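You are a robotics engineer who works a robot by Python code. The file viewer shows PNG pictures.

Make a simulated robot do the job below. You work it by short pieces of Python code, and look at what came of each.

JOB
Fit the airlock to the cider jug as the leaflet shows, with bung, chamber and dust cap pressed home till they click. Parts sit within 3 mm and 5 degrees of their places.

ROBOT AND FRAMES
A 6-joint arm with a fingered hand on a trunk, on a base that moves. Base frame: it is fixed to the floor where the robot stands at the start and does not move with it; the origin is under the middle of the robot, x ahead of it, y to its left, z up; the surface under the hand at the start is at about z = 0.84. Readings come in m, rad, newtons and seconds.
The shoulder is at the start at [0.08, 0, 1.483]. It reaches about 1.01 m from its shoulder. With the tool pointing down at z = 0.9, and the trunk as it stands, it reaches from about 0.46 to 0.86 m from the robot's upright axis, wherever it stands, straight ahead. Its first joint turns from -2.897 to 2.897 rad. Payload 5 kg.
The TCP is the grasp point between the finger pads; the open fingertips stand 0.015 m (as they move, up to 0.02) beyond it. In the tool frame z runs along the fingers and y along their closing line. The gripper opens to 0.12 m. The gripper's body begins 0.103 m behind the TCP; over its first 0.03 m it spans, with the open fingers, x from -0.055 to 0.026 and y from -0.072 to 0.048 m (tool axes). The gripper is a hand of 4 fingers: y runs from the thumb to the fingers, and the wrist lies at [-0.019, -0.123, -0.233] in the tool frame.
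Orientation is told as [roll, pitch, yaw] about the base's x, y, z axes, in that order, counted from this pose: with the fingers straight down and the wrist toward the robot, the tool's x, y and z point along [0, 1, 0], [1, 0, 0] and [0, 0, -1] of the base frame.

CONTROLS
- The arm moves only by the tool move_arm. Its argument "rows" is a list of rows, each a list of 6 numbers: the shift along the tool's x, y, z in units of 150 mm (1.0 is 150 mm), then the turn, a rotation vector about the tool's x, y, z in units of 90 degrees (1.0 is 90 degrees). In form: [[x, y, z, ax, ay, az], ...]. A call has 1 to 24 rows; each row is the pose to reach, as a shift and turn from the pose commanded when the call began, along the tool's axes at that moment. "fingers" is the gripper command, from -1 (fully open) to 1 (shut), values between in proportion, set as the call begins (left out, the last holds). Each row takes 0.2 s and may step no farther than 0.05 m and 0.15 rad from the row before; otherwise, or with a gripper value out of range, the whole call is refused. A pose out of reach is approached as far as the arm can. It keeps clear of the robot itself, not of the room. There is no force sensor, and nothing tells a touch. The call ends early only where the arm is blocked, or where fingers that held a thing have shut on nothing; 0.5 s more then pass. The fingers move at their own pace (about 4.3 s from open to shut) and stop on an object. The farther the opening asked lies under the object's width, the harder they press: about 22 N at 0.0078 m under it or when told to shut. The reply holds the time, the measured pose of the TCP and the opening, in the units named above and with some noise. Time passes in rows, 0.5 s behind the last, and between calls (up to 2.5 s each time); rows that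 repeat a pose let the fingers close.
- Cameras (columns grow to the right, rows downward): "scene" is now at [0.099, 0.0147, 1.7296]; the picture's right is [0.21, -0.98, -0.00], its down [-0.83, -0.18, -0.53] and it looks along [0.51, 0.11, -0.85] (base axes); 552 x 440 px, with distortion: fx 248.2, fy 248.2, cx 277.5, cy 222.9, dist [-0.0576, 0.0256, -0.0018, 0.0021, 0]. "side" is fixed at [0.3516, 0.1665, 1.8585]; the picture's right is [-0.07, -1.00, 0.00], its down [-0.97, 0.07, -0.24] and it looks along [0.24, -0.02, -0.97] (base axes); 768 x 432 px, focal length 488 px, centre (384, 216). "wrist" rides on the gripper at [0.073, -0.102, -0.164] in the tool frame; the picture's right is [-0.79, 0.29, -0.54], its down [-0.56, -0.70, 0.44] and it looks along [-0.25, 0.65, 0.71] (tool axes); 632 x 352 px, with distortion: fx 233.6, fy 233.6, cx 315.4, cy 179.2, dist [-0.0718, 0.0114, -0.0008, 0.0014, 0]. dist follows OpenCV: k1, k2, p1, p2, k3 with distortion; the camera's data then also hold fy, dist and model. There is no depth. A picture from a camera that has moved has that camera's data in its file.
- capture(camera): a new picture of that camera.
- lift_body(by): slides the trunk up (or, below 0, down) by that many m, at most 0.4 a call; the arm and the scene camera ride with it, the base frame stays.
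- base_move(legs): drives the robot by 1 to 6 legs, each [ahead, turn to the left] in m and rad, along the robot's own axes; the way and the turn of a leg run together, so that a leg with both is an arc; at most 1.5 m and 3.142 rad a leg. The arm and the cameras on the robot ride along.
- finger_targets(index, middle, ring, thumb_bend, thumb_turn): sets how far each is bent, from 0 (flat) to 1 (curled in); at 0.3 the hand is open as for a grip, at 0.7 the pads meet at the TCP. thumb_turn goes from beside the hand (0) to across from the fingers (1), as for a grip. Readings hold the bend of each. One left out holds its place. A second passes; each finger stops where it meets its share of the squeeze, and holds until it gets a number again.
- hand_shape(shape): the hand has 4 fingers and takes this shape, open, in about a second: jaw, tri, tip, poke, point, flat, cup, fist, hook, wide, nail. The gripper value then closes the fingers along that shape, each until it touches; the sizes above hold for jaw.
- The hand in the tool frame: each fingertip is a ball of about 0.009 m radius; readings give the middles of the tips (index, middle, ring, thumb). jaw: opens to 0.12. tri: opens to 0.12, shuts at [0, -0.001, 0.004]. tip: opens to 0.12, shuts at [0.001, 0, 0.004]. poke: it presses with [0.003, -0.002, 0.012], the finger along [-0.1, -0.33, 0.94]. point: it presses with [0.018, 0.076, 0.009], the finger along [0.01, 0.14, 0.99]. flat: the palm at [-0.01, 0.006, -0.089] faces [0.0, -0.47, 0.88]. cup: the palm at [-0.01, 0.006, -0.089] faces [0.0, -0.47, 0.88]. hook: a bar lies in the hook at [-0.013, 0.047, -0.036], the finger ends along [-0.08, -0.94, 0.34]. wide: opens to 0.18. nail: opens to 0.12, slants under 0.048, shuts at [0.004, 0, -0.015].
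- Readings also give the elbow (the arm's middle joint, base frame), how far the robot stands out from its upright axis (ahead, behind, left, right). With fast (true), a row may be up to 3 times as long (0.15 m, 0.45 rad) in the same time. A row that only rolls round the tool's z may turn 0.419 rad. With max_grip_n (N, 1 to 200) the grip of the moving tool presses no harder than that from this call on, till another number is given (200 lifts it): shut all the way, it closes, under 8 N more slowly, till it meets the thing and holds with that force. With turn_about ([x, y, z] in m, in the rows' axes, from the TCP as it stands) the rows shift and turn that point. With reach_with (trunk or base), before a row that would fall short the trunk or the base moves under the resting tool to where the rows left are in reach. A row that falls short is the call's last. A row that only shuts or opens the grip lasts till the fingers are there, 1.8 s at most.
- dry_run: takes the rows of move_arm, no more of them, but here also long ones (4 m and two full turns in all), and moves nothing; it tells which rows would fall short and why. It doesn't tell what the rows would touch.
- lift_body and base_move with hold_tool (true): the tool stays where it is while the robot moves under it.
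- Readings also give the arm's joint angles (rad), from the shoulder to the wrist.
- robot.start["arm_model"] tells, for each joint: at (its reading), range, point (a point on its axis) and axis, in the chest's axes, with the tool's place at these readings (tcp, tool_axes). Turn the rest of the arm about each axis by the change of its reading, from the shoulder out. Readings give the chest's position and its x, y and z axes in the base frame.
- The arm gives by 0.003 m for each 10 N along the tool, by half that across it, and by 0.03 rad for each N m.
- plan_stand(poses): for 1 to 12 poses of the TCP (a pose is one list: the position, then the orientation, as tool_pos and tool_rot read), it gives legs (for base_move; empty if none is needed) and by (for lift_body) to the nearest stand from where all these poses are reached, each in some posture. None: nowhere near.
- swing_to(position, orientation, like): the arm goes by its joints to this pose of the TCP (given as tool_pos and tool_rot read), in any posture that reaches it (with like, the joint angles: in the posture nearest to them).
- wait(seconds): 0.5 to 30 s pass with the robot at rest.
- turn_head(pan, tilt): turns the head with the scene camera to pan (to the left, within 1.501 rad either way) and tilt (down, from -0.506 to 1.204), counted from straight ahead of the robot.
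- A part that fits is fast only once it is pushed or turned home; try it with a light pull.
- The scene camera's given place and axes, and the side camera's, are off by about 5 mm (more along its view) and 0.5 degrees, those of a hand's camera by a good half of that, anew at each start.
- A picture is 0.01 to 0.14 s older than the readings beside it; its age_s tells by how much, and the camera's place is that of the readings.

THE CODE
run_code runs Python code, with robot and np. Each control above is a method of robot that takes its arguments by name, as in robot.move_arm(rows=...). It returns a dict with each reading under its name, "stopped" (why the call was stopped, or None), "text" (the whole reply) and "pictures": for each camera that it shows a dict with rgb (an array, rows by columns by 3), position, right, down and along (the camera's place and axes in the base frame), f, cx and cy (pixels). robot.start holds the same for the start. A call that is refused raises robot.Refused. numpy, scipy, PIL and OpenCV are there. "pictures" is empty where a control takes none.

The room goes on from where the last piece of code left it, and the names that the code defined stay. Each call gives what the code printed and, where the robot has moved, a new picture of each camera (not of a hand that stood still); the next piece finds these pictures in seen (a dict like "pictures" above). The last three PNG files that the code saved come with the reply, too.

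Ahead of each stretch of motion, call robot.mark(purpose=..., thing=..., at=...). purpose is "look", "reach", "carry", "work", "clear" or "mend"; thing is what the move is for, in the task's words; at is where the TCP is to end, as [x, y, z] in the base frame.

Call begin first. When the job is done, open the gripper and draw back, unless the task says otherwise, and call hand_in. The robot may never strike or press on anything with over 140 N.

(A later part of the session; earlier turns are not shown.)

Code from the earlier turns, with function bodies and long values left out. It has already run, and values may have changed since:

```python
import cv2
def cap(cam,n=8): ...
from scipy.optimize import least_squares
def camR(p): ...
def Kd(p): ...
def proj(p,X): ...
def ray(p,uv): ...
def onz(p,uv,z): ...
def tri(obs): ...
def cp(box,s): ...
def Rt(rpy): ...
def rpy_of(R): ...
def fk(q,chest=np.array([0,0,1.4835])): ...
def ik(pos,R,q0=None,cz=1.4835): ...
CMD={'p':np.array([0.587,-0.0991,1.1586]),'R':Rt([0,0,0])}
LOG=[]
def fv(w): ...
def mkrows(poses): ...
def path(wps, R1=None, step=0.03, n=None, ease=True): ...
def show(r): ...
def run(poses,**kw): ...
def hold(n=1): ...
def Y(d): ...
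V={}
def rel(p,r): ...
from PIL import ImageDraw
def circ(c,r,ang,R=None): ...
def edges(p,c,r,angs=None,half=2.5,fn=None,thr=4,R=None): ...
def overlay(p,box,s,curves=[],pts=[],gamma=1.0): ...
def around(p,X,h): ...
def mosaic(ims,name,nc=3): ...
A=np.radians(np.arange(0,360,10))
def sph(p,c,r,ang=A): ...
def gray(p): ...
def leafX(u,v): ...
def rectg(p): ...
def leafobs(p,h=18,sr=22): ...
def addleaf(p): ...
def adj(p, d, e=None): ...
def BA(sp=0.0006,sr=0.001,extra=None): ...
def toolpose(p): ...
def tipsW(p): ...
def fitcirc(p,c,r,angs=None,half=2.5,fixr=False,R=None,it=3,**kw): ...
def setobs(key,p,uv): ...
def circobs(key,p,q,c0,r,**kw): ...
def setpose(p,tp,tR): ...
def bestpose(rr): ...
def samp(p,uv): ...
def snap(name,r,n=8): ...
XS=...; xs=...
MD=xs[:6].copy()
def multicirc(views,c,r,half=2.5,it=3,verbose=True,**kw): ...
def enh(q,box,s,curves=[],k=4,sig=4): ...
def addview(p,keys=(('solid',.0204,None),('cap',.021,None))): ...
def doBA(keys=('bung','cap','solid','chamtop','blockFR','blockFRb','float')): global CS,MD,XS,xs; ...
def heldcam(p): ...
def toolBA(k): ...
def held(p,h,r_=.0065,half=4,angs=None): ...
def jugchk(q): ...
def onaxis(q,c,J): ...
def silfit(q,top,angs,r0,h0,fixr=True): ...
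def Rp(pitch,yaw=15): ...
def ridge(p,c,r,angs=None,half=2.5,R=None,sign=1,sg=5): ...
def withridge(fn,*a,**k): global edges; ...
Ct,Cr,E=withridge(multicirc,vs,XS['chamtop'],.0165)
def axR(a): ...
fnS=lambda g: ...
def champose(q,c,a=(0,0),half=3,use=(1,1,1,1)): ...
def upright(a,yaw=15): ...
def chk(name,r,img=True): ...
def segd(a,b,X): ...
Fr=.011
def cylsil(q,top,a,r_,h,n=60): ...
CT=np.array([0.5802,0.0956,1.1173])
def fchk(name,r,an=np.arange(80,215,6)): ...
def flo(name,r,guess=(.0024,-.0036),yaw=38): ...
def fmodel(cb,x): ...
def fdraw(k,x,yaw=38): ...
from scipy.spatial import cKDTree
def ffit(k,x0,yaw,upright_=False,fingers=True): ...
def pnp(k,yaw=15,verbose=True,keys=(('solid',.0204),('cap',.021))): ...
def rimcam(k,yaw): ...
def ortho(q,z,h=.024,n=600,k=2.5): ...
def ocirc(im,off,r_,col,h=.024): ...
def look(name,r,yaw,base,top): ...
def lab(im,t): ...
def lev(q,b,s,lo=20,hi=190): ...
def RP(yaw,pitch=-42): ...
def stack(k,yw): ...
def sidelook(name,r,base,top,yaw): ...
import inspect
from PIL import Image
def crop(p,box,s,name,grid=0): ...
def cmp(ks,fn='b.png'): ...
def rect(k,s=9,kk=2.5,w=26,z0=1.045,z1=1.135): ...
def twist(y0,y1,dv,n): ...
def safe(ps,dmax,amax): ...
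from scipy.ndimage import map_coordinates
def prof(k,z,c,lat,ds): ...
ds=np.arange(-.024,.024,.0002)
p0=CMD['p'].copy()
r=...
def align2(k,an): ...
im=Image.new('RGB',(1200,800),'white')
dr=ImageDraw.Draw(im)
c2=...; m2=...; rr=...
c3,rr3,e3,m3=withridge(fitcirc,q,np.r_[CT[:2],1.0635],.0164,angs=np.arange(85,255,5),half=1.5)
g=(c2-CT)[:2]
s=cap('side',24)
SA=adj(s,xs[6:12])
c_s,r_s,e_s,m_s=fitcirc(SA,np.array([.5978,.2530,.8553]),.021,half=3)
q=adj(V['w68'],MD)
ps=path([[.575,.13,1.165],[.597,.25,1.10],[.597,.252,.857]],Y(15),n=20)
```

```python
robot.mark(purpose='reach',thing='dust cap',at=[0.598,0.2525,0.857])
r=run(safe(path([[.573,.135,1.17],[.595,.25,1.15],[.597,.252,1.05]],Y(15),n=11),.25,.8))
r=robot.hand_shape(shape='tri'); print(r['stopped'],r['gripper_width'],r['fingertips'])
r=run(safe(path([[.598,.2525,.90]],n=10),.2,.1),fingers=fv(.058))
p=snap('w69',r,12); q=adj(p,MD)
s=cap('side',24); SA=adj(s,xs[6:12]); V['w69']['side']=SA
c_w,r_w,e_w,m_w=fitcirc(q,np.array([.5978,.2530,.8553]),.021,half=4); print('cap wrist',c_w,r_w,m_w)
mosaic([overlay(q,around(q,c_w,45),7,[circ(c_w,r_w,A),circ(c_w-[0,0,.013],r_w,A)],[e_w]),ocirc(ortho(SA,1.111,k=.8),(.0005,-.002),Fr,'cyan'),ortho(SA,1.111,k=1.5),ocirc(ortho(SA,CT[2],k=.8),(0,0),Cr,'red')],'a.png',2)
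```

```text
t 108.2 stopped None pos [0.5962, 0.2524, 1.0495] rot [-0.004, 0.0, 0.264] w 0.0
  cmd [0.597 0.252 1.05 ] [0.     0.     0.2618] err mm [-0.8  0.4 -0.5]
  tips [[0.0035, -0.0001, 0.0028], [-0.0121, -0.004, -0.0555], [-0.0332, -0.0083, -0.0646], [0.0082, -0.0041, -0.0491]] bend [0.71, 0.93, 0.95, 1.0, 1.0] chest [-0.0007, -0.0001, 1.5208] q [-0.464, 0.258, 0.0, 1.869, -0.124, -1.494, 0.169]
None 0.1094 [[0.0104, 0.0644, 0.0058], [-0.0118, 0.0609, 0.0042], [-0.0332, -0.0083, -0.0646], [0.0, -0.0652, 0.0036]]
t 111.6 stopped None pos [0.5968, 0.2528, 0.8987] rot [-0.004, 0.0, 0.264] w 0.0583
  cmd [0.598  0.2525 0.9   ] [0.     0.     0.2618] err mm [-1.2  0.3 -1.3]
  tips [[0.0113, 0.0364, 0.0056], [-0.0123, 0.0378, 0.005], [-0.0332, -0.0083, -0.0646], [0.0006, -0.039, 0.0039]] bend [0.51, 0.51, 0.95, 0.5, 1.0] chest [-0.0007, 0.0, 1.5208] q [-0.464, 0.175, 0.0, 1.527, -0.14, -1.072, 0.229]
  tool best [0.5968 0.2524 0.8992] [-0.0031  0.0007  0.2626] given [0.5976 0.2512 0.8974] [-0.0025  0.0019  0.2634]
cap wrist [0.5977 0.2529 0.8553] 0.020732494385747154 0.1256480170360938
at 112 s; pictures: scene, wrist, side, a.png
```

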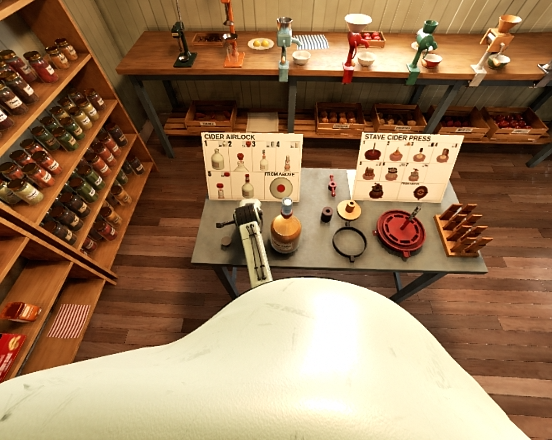

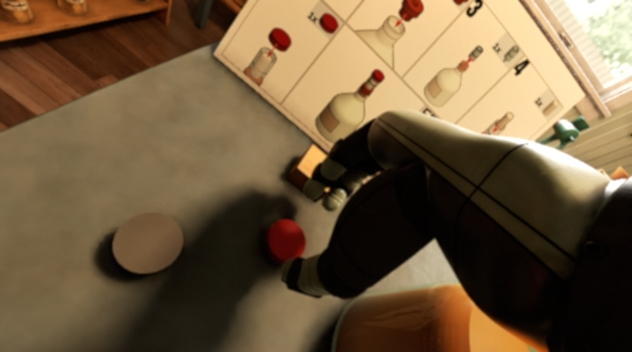

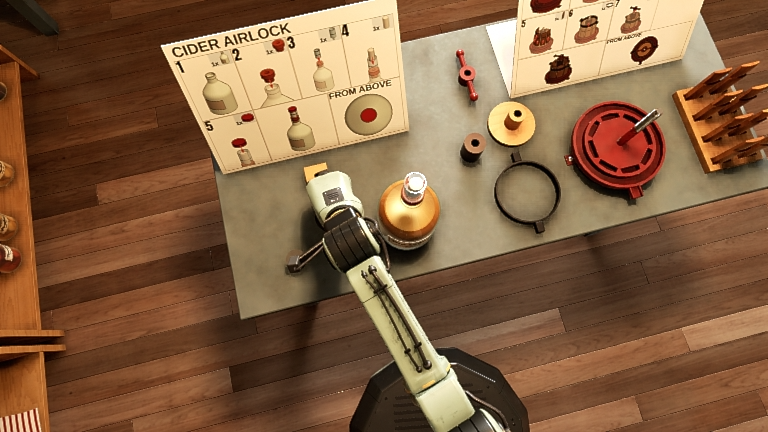

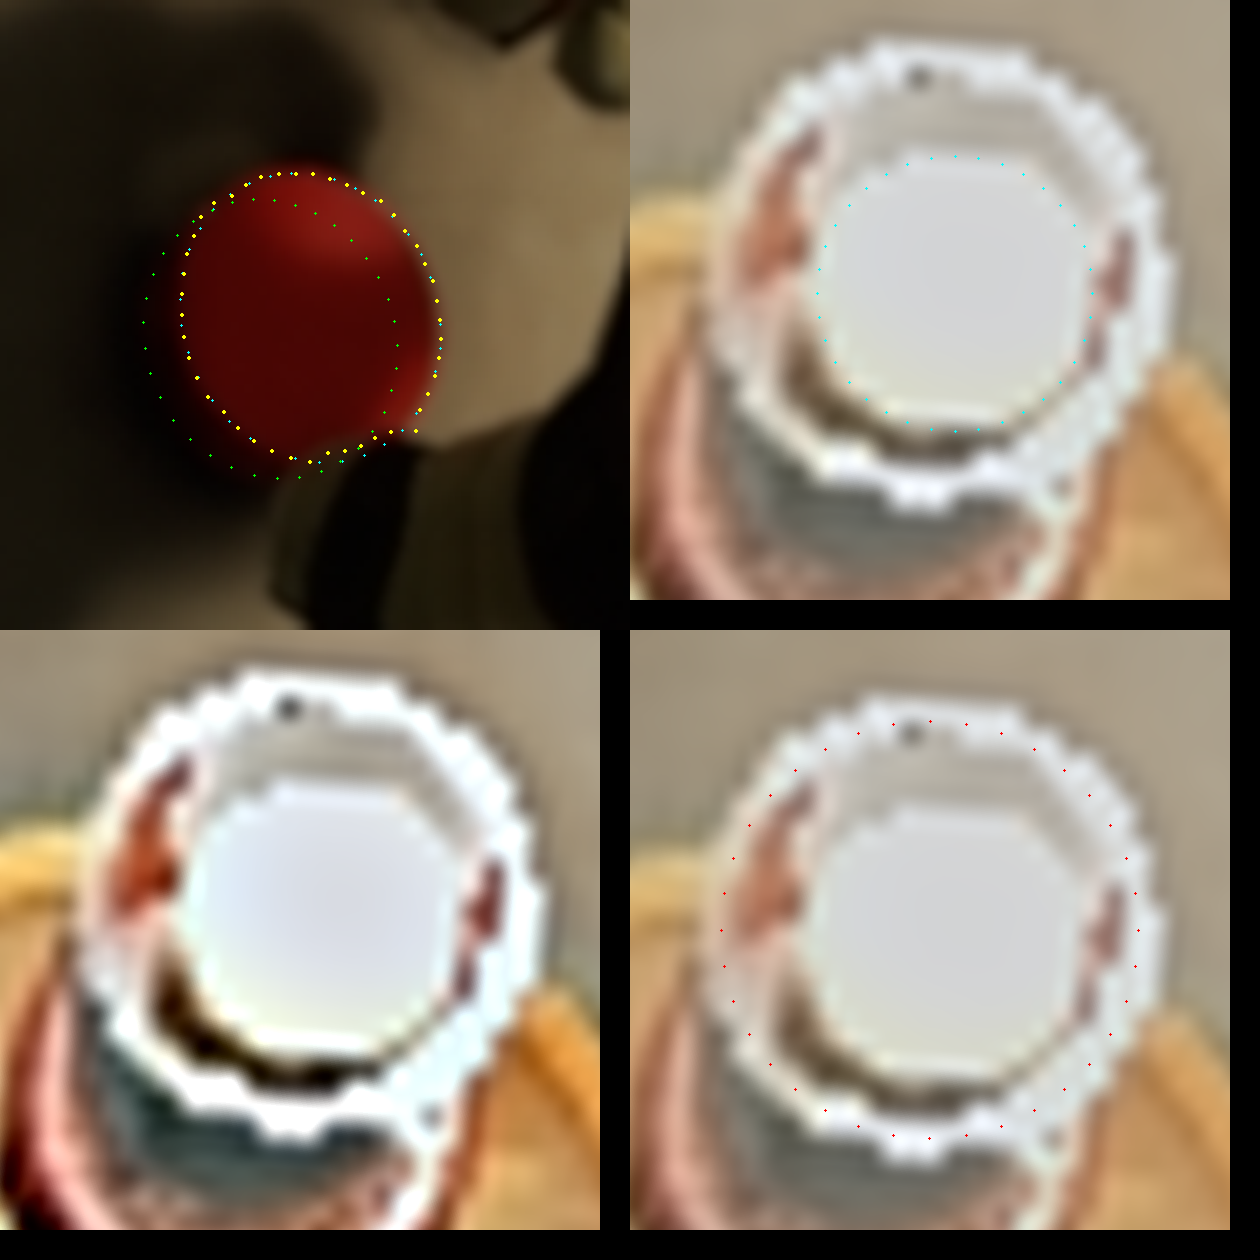

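```python
tg=np.array([.5988,.2529,.8578])
r=run([(tg+[0,0,d_],Y(15)) for d_ in (.028,.014,.005,0)],fingers=fv(.051))
p=snap('w70',r,24); q=adj(p,MD)
c_w,r_w,e_w,m_w=fitcirc(q,np.array([.5978,.2530,.8553]),.021,half=4); print('cap wrist',c_w,r_w,m_w)
print(tipsW(p) if tipsW.__code__.co_argcount==1 else '')
b=around(q,c_w,55)
mosaic([overlay(q,b,6,gamma=.45),overlay(q,b,6,[circ(c_w,r_w,A),circ(c_w-[0,0,.013],r_w,A)],[e_w],gamma=.45)],'a.png',2)
```

```text
t 112.8 stopped None pos [0.6006, 0.2536, 0.8558] rot [-0.004, -0.002, 0.264] w 0.051
  cmd [0.5988 0.2529 0.8578] [0.     0.     0.2618] err mm [ 1.8  0.7 -2. ]
  tips [[0.011, 0.034, 0.0041], [-0.0119, 0.034, 0.0041], [-0.0328, -0.0076, -0.0649], [0.0005, -0.0349, 0.0023]] bend [0.53, 0.54, 0.95, 0.53, 1.0] chest [-0.0005, 0.0001, 1.5208] q [-0.464, 0.187, 0.0, 1.386, -0.152, -0.942, 0.25]
  tool best [0.6002 0.2535 0.8565] [-0.0033 -0.0015  0.2633] given [0.6003 0.2534 0.8555] [-0.0024 -0.0004  0.265 ]
cap wrist [0.5986 0.2533 0.8553] 0.020652321896426865 0.22264547032634432
[[0.6301 0.2729 0.8524]
 [0.6361 0.2508 0.8525]
 [0.6012 0.22   0.9215]
 [0.5663 0.2449 0.8541]]
at 113 s; pictures: scene, wrist, side, a.png
```

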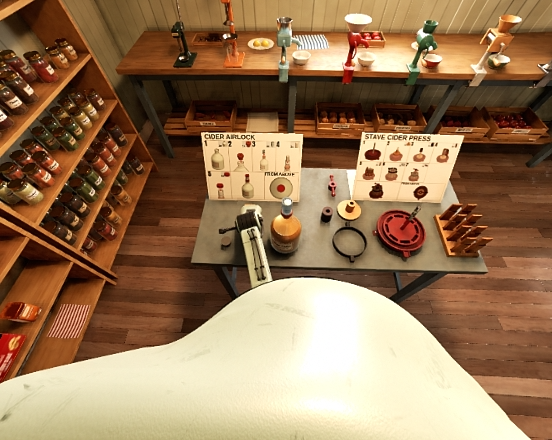

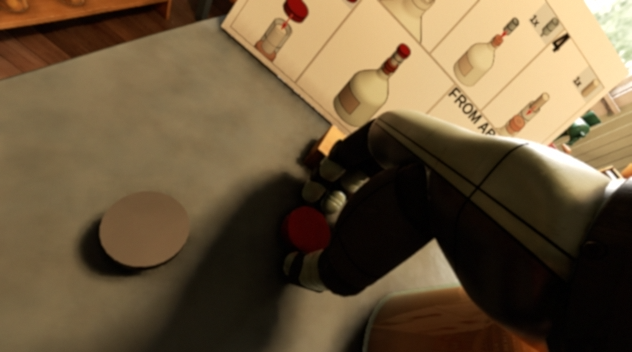

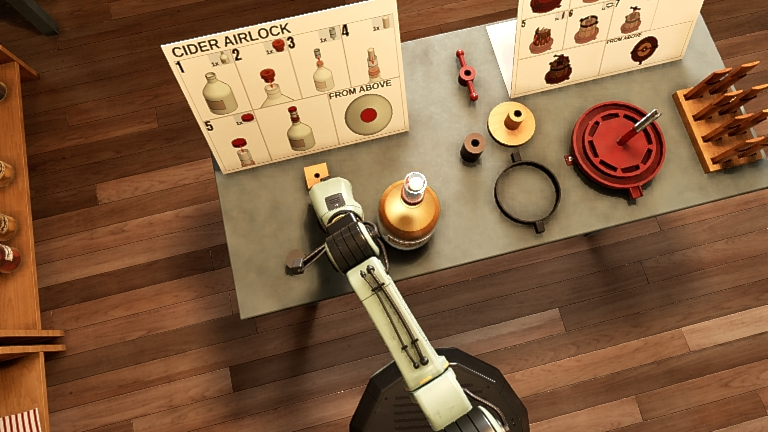

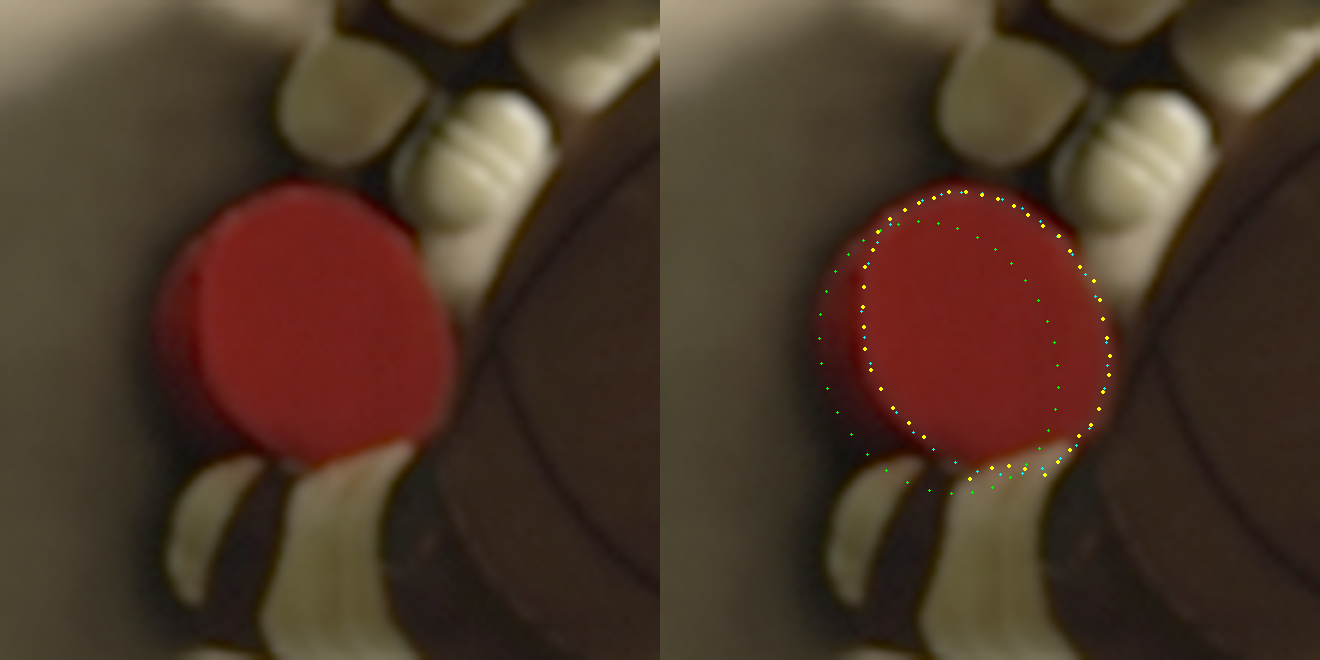

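```python
tg=np.array([.5972,.2527,.8566])
r=run([(tg,Y(15))]*4,fingers=1)
p=snap('w71',r,24); q=adj(p,MD)
c_w,r_w,e_w,m_w=fitcirc(q,np.array([.5978,.2530,.8553]),.021,half=4,angs=np.r_[np.arange(-90,170,5)]); print('cap wrist',c_w,r_w,m_w,'in tool',p['tR'].T@(c_w-p['tp']))
print(tipsW(p))
b=around(q,c_w,55)
mosaic([overlay(q,b,6,gamma=.45),overlay(q,b,6,[circ(c_w,r_w,A),circ(c_w-[0,0,.013],r_w,A)],[e_w],gamma=.45)],'a.png',2)
```

```text
t 114.0 stopped None pos [0.5976, 0.2534, 0.8547] rot [-0.004, -0.002, 0.264] w 0.0368
  cmd [0.5972 0.2527 0.8566] [0.     0.     0.2618] err mm [ 0.4  0.7 -1.9]
  tips [[0.0111, 0.0267, 0.0055], [-0.0109, 0.0271, 0.0038], [-0.0332, -0.0087, -0.0671], [-0.0001, -0.0273, 0.0033]] bend [0.58, 0.58, 0.96, 0.57, 1.0] chest [-0.0007, 0.0, 1.5208] q [-0.466, 0.182, 0.0, 1.389, -0.154, -0.941, 0.251]
  tool best [0.5975 0.2532 0.8553] [-0.0041 -0.0012  0.2639] given [0.5976 0.2529 0.8544] [-0.0014  0.0002  0.2631]
cap wrist [0.5983 0.2543 0.8553] 0.02019005570792438 0.18016340442342932 in tool [ 0.0008  0.0011 -0.    ]
[[0.6204 0.2709 0.8498]
 [0.6265 0.2497 0.8515]
 [0.5976 0.2191 0.9225]
 [0.5712 0.246  0.8519]]
at 114 s; pictures: scene, wrist, side, a.png
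```

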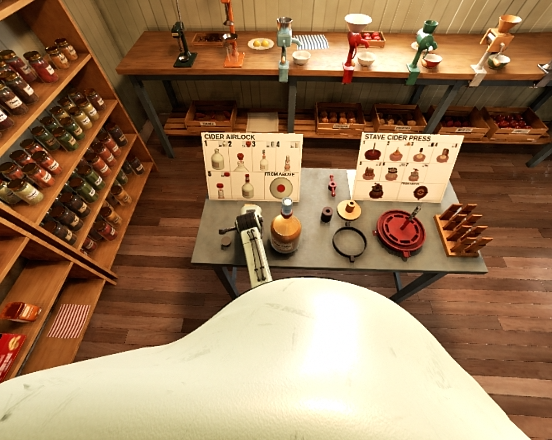

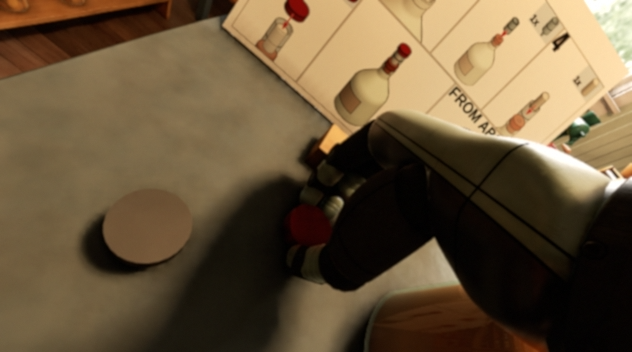

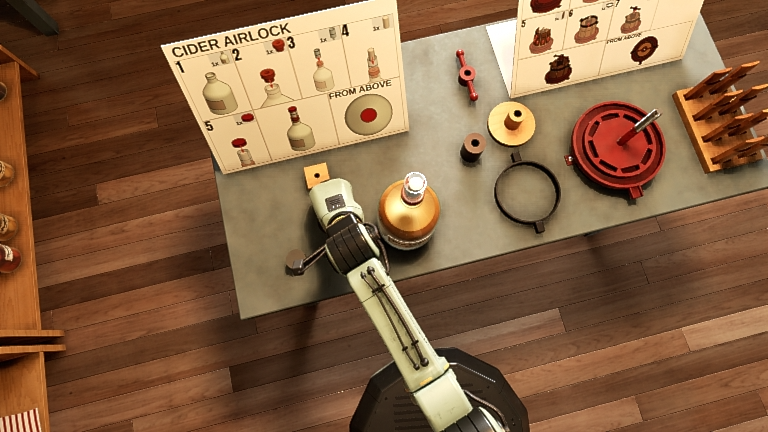

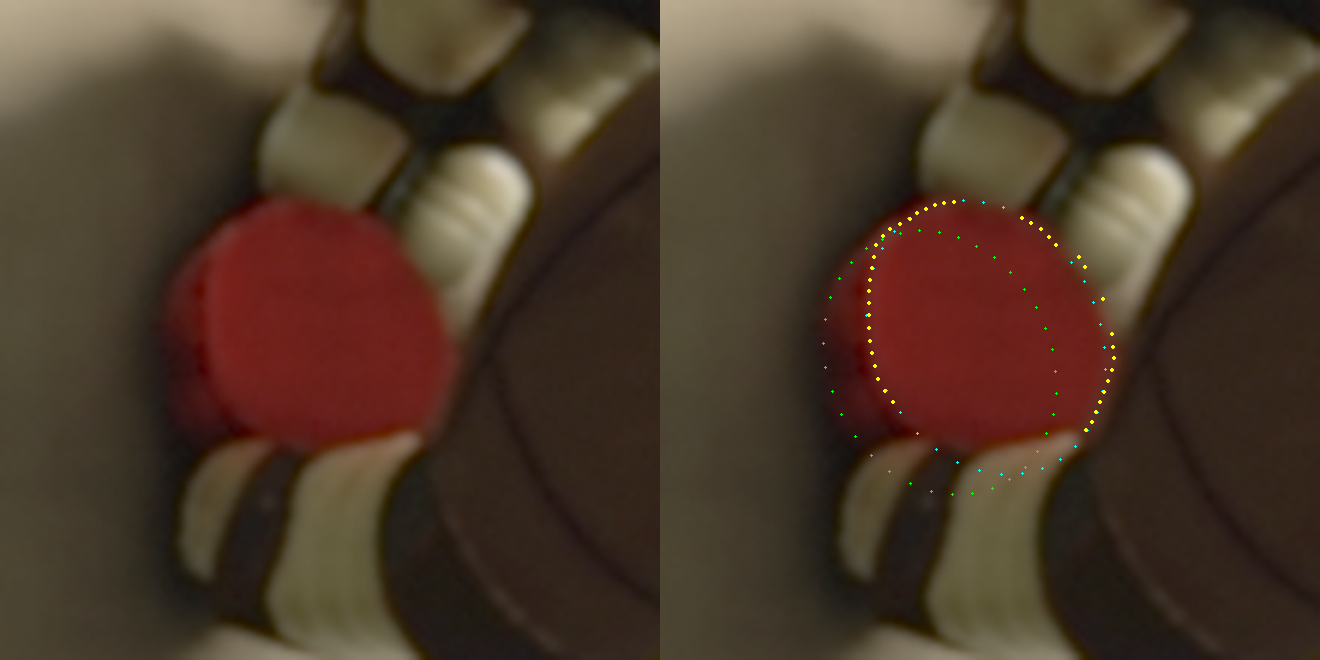

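```python
robot.mark(purpose='carry',thing='dust cap',at=[0.5797,0.0950,1.120])
r=run(safe(path([[.5972,.2527,.98],[.595,.235,1.175],[.5797,.0950,1.175],[.5797,.0950,1.143]],n=17),.4,.1))
p=snap('w72',r,32); q=adj(p,MD)
hc=np.array([.0005,.0008,0])
c_w,r_w,e_w,m_w=fitcirc(q,p['tp']+p['tR']@hc,.0207,half=3,angs=np.r_[np.arange(-90,150,5)]); print('cap wrist',c_w,r_w,m_w,'in tool',p['tR'].T@(c_w-p['tp']))
c3,rr3,e3,m3=withridge(fitcirc,q,CT,Cr,angs=np.arange(75,175,5),half=3,fixr=True); print('rim',c3,m3)
b=around(q,c_w-[0,0,.02],55)
mosaic([overlay(q,b,6,gamma=.6),overlay(q,b,6,[circ(c_w,r_w,A),circ(c_w-[0,0,.013],r_w,A),circ(CT,Cr,A)],[e_w,e3],gamma=.6)],'a.png',2)
```

```text
t 117.9 stopped None pos [0.5795, 0.0943, 1.1424] rot [-0.004, -0.002, 0.264] w 0.0338
  cmd [0.5797 0.095  1.143 ] [0.     0.     0.2618] err mm [-0.2 -0.7 -0.6]
  tips [[0.0114, 0.0254, 0.0053], [-0.0122, 0.0257, 0.0035], [-0.0325, -0.0052, -0.0783], [0.0001, -0.0266, 0.0036]] bend [0.59, 0.59, 1.0, 0.59, 1.0] chest [-0.0007, 0.0001, 1.5208] q [-0.115, 0.264, 0.0, 2.192, 0.091, -1.813, -0.099]
  tool best [0.5798 0.0948 1.143 ] [-0.0031 -0.0017  0.2643] given [0.5814 0.0955 1.1424] [-0.001  -0.002   0.2652]
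cap wrist [0.5793 0.0938 1.143 ] 0.022752760663476305 0.6292978757951526 in tool [-0.0008 -0.0007  0.    ]
rim [0.5797 0.0958 1.1173] 0.10197377412006839
at 118 s; pictures: scene, wrist, side, a.png
```

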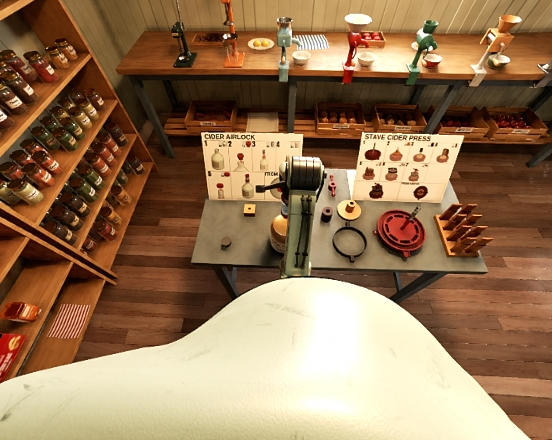

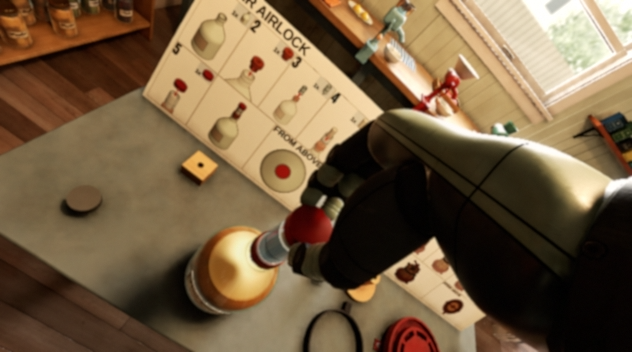

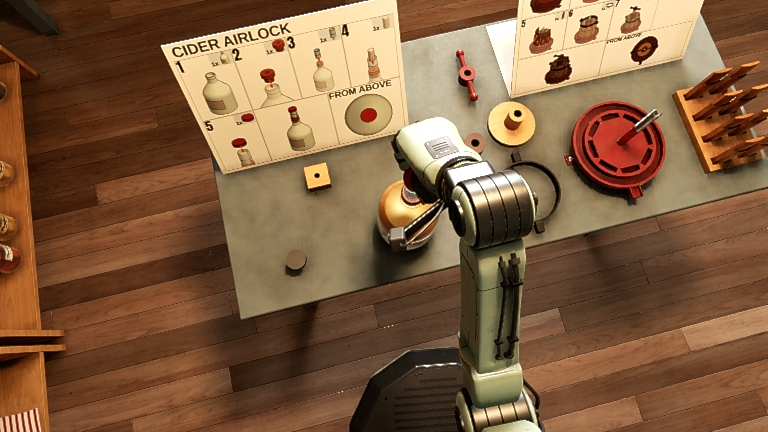

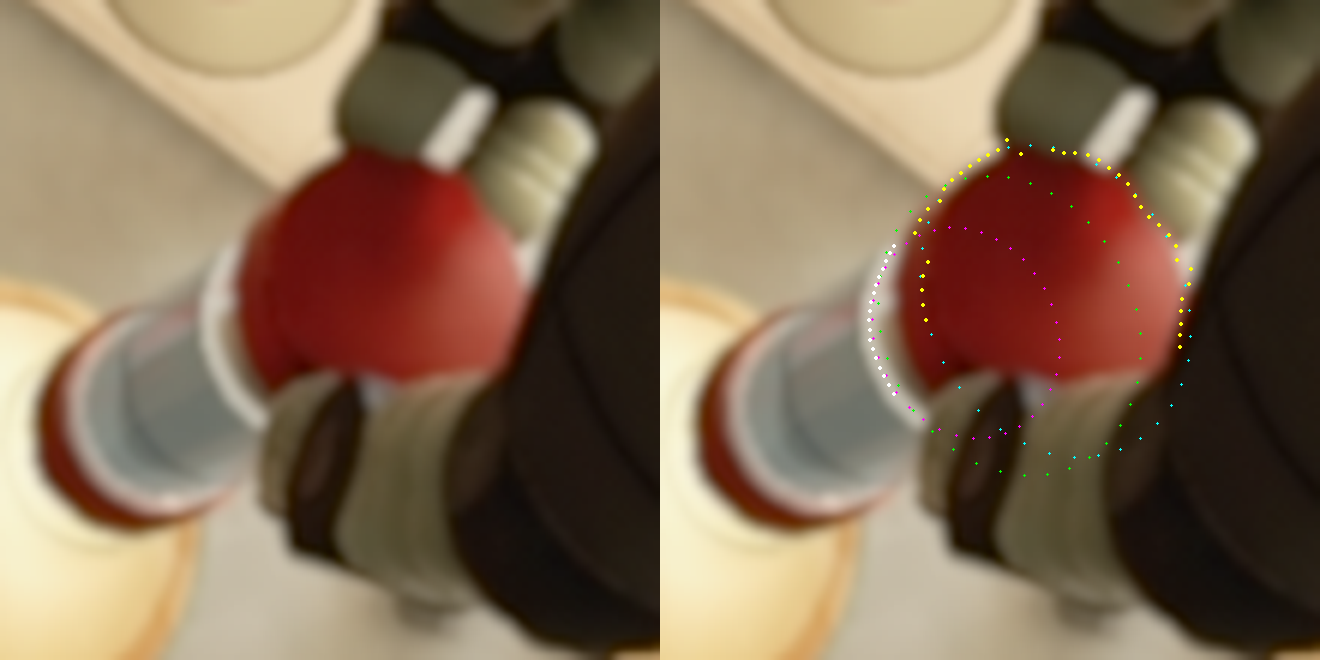

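```python
b=(272,190,344,262); ims=[]
def redim(p):
    f=p['f32']; g=dict(p); x=(f[...,0]-f[...,1])/(f[...,0]+f[...,1]+10); g['rgb']=np.repeat(np.clip(x*330,0,255)[...,None],3,-1).astype(np.uint8); return g
for k in ('w70','w71','w72'):
    q=adj(V[k],MD); ims.append(overlay(q,b,7,gamma=.5))
for k in ('w70','w71','w72'):
    q=adj(V[k],MD); p=V[k]; c0=p['tp']+p['tR']@hc
    ims.append(enh(q,b,7,k=4,sig=3,curves=[circ(c0,.0207,A),circ(c0-[0,0,.013],.0207,A)]))
for k in ('w70','w71','w72'):
    q=adj(V[k],MD); ims.append(overlay(redim(q),b,7))
mosaic(ims,'a.png',3)
s=cap('side',24); SA=adj(s,xs[6:12]); V['w72']['side']=SA
sc=cap('scene',16)
mosaic([overlay(SA,around(SA,c0,30),10,gamma=.5),overlay(SA,around(SA,c0,30),10,[circ(c0,.0207,A),circ(c0-[0,0,.013],.0207,A),circ(CT,Cr,A)],gamma=.5)],'b.png',2)
```

```text
at 118 s; pictures: a.png, b.png
```

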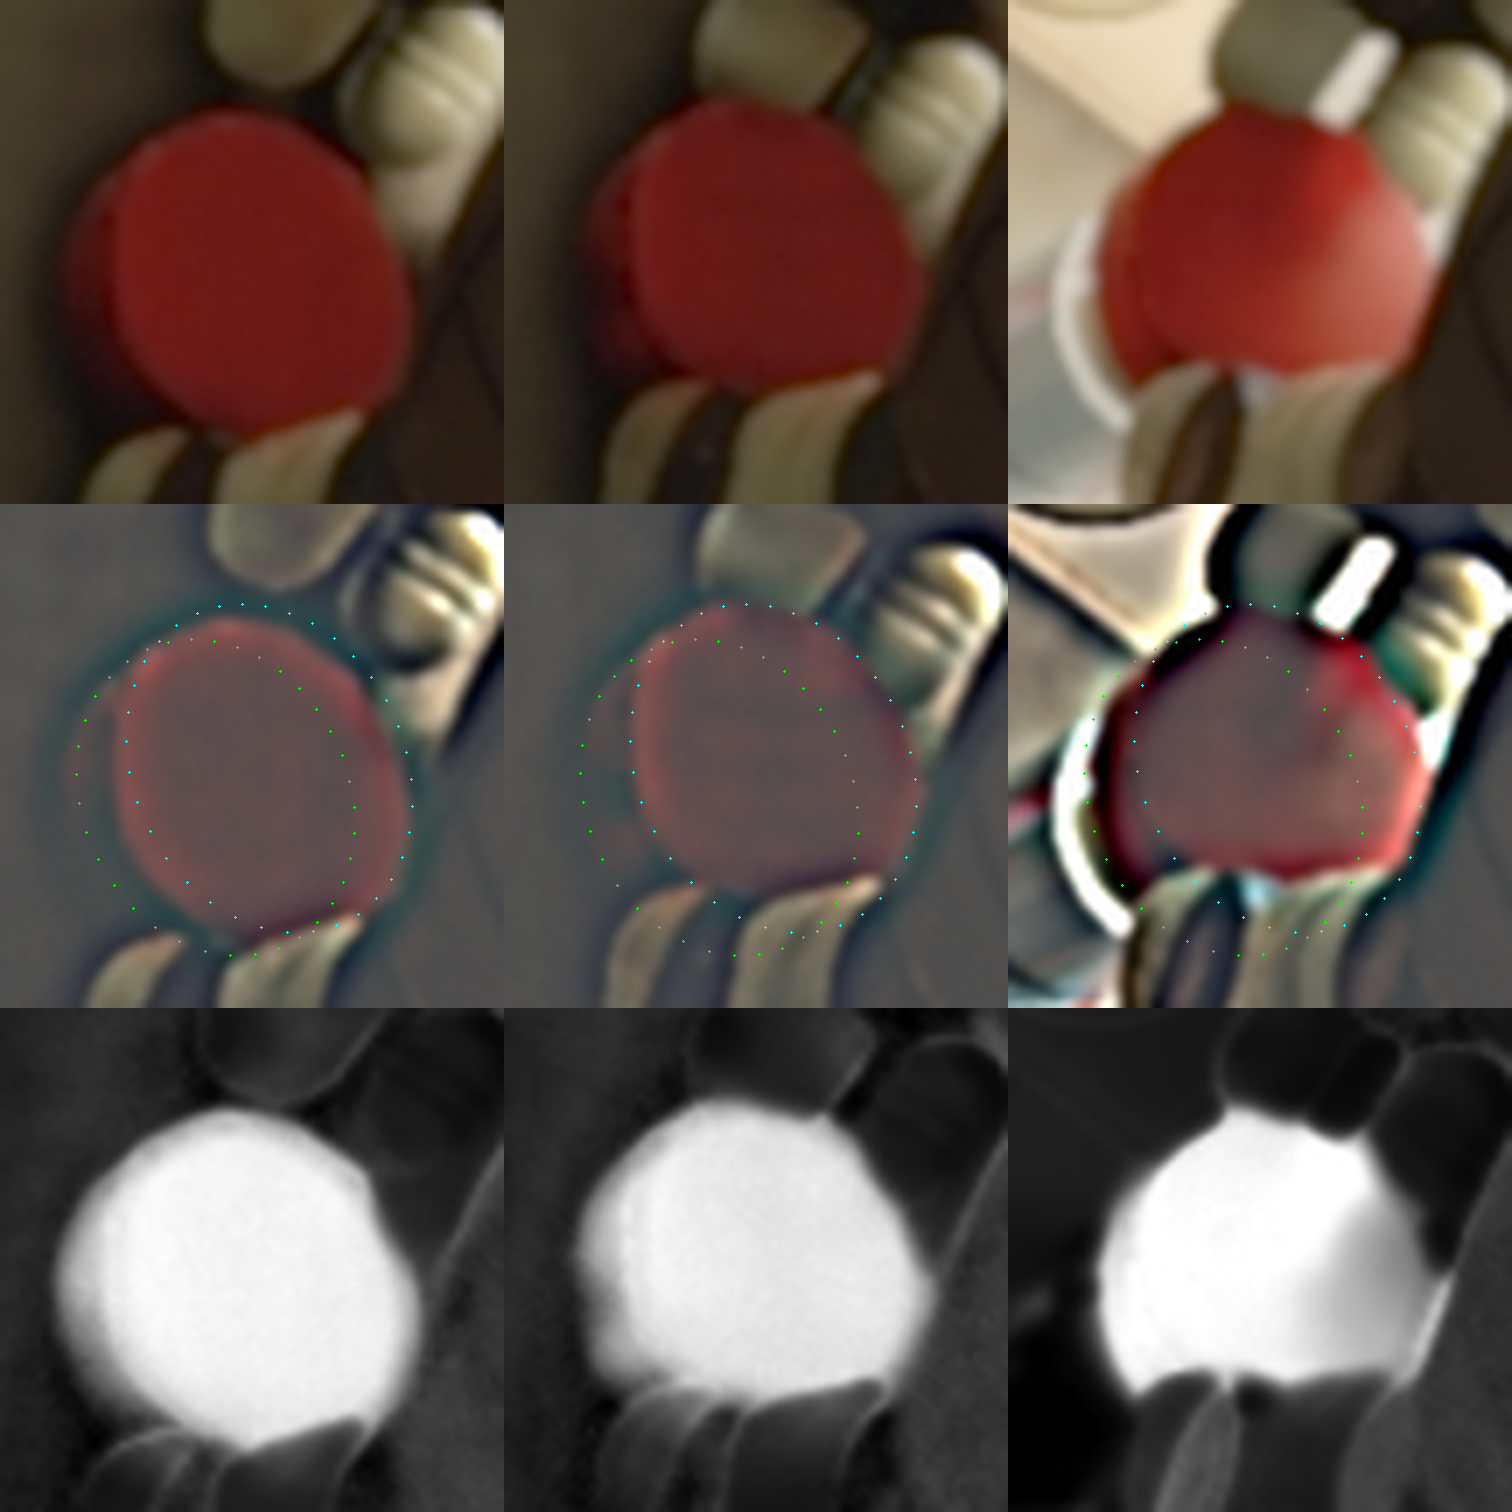

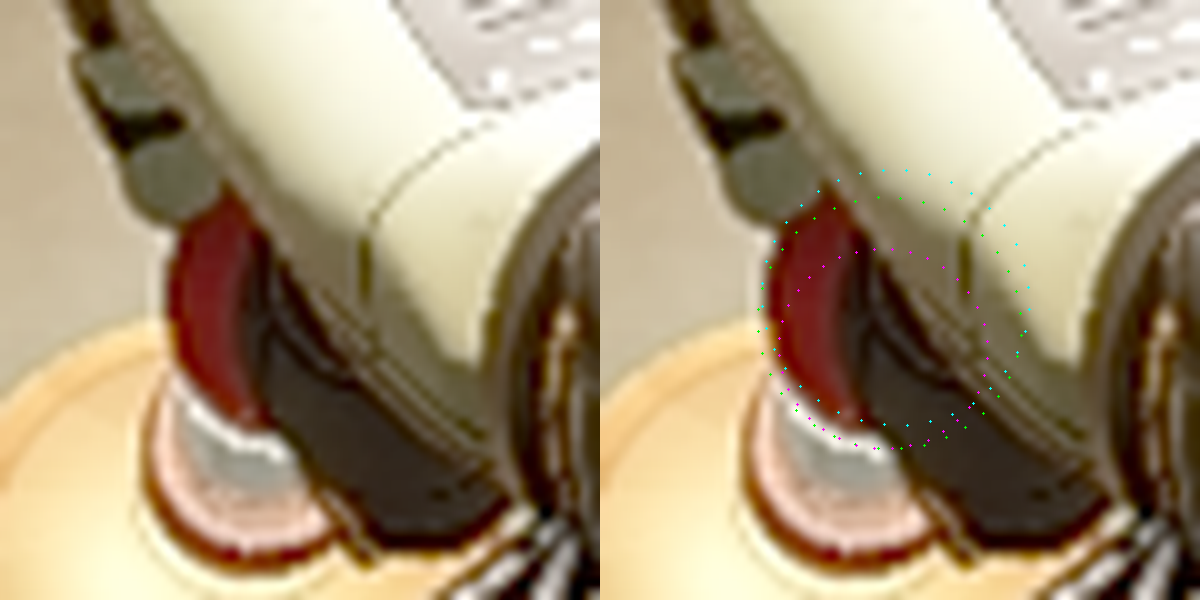

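```python
snap('w72',r,80)
q=adj(V['w72'],MD); b=(276,196,340,256)
def chan(q,fn,lo,hi):
    g=dict(q); x=fn(q['f32']); g['rgb']=np.repeat(np.clip((x-lo)/(hi-lo)*255,0,255)[...,None],3,-1).astype(np.uint8); return g
def gridim(q,b,s):
    im=overlay(q,b,s); dr=ImageDraw.Draw(im)
    for u in range(b[0]//5*5+5,b[2],5):
        dr.text(((u-b[0])*s,0),str(u),fill='yellow')
        for v in range(b[1]//5*5+5,b[3],5):
            x_,y_=(u-b[0])*s,(v-b[1])*s; dr.point([x_,y_],fill='cyan'); dr.text((0,y_),str(v),fill='yellow')
    return im
def gradm(f):
    L=np.log(f+12); L=cv2.GaussianBlur(L.astype(np.float32),(0,0),.5); return np.sqrt((cv2.Sobel(L,-1,1,0)**2+cv2.Sobel(L,-1,0,1)**2).sum(-1))
q1=adj(V['w71'],MD)
mosaic([gridim(chan(q,lambda f:f[...,0],20,110),b,11),gridim(chan(q,gradm,0,2.5),b,11),gridim(chan(q1,lambda f:f[...,0],0,70),b,11),gridim(chan(q1,gradm,0,2.5),b,11)],'a.png',2)
```

```text
tool best [0.5798 0.0948 1.143 ] [-0.0031 -0.0017  0.2643] given [0.5814 0.0955 1.1424] [-0.001  -0.002   0.2652]
at 118 s; pictures: a.png
```

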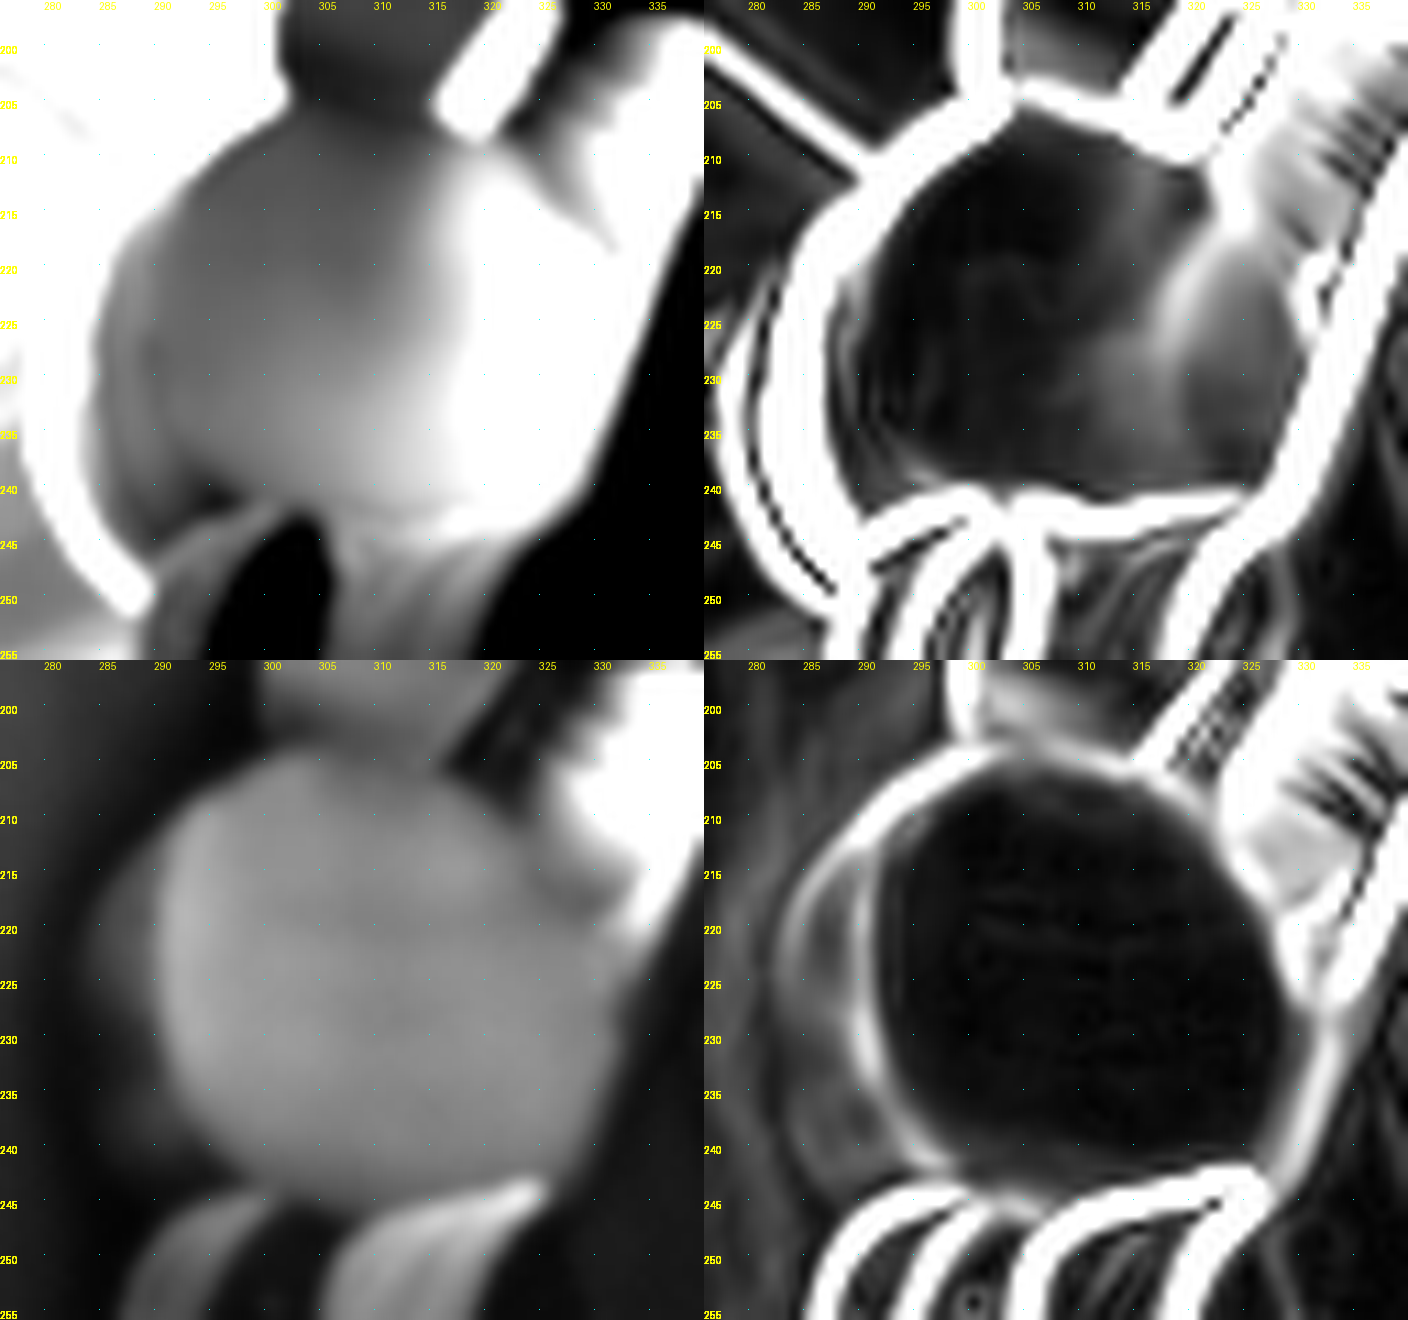

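```python
def lin(f): 
    x=np.clip(f,0,254)/255; return np.where(x<.04045,x/12.92,((x+.055)/1.055)**2.4)
def edge1(img,P_,N,half=2.5,sign=0):
    t=np.arange(-half-.5,half+.51,.1); out=[];st=[]
    for p_,n_ in zip(P_,N):
        tg_=np.array([-n_[1],n_[0]]); v=0
        for o in (-.6,0,.6):
            uv=p_+t[:,None]*n_+o*tg_-.5; v=v+map_coordinates(img,[uv[:,1],uv[:,0]],order=3)/3
        g=v[10:]-v[:-10]; g=np.abs(g) if sign==0 else g*sign; i=np.argmax(g)
        out.append(p_+t[5:-5][i]*n_); st.append(g[i] if 0<i<len(g)-1 else 0)
    return np.array(out),np.array(st)
def arcPN(q,c,r_,an,R=np.eye(3)):
    an=np.radians(an); P_=proj(q,circ(c,r_,an,R)); T=proj(q,circ(c,r_,an+.01,R))-P_; N=np.c_[T[:,1],-T[:,0]]; N/=np.linalg.norm(N,axis=1)[:,None]
    N*=np.sign(((P_-proj(q,np.array([c]))[0])*N).sum(1))[:,None]; return P_,N
ims=[]; b=(276,196,340,256)
for k in ('w70','w71','w72'):
    p=V[k]; q=adj(p,MD); L=lin(q['f32']); c0=p['tp']+p['tR']@hc if k!='w70' else np.array([.5986,.2533,.8553])
    im=overlay(q,b,11,gamma=.5); dr=ImageDraw.Draw(im)
    an=np.arange(-120,250,10)
    P_,N=arcPN(q,c0,.0205,an)
    for a_,u in zip(an,(P_-b[:2])*11): dr.ellipse([u[0]-1,u[1]-1,u[0]+1,u[1]+1],fill='cyan'); dr.text(tuple(u+2),str(a_),fill='cyan')
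    an=np.arange(50,230,10)
    P_,N=arcPN(q,c0-[0,0,.013],.0205,an)
    for a_,u in zip(an,(P_-b[:2])*11): dr.ellipse([u[0]-1,u[1]-1,u[0]+1,u[1]+1],fill='lime'); dr.text(tuple(u+2),str(a_),fill='lime')
    ims.append(im)
q=adj(V['w72'],MD)
def hp(f):
    x=f[...,0].astype(np.float32); return x-cv2.GaussianBlur(x,(0,0),1.2)
ims.append(gridim(chan(q,lambda f:f[...,0],40,75),b,11))
mosaic(ims,'a.png',2)
```

```text
at 118 s; pictures: a.png
```

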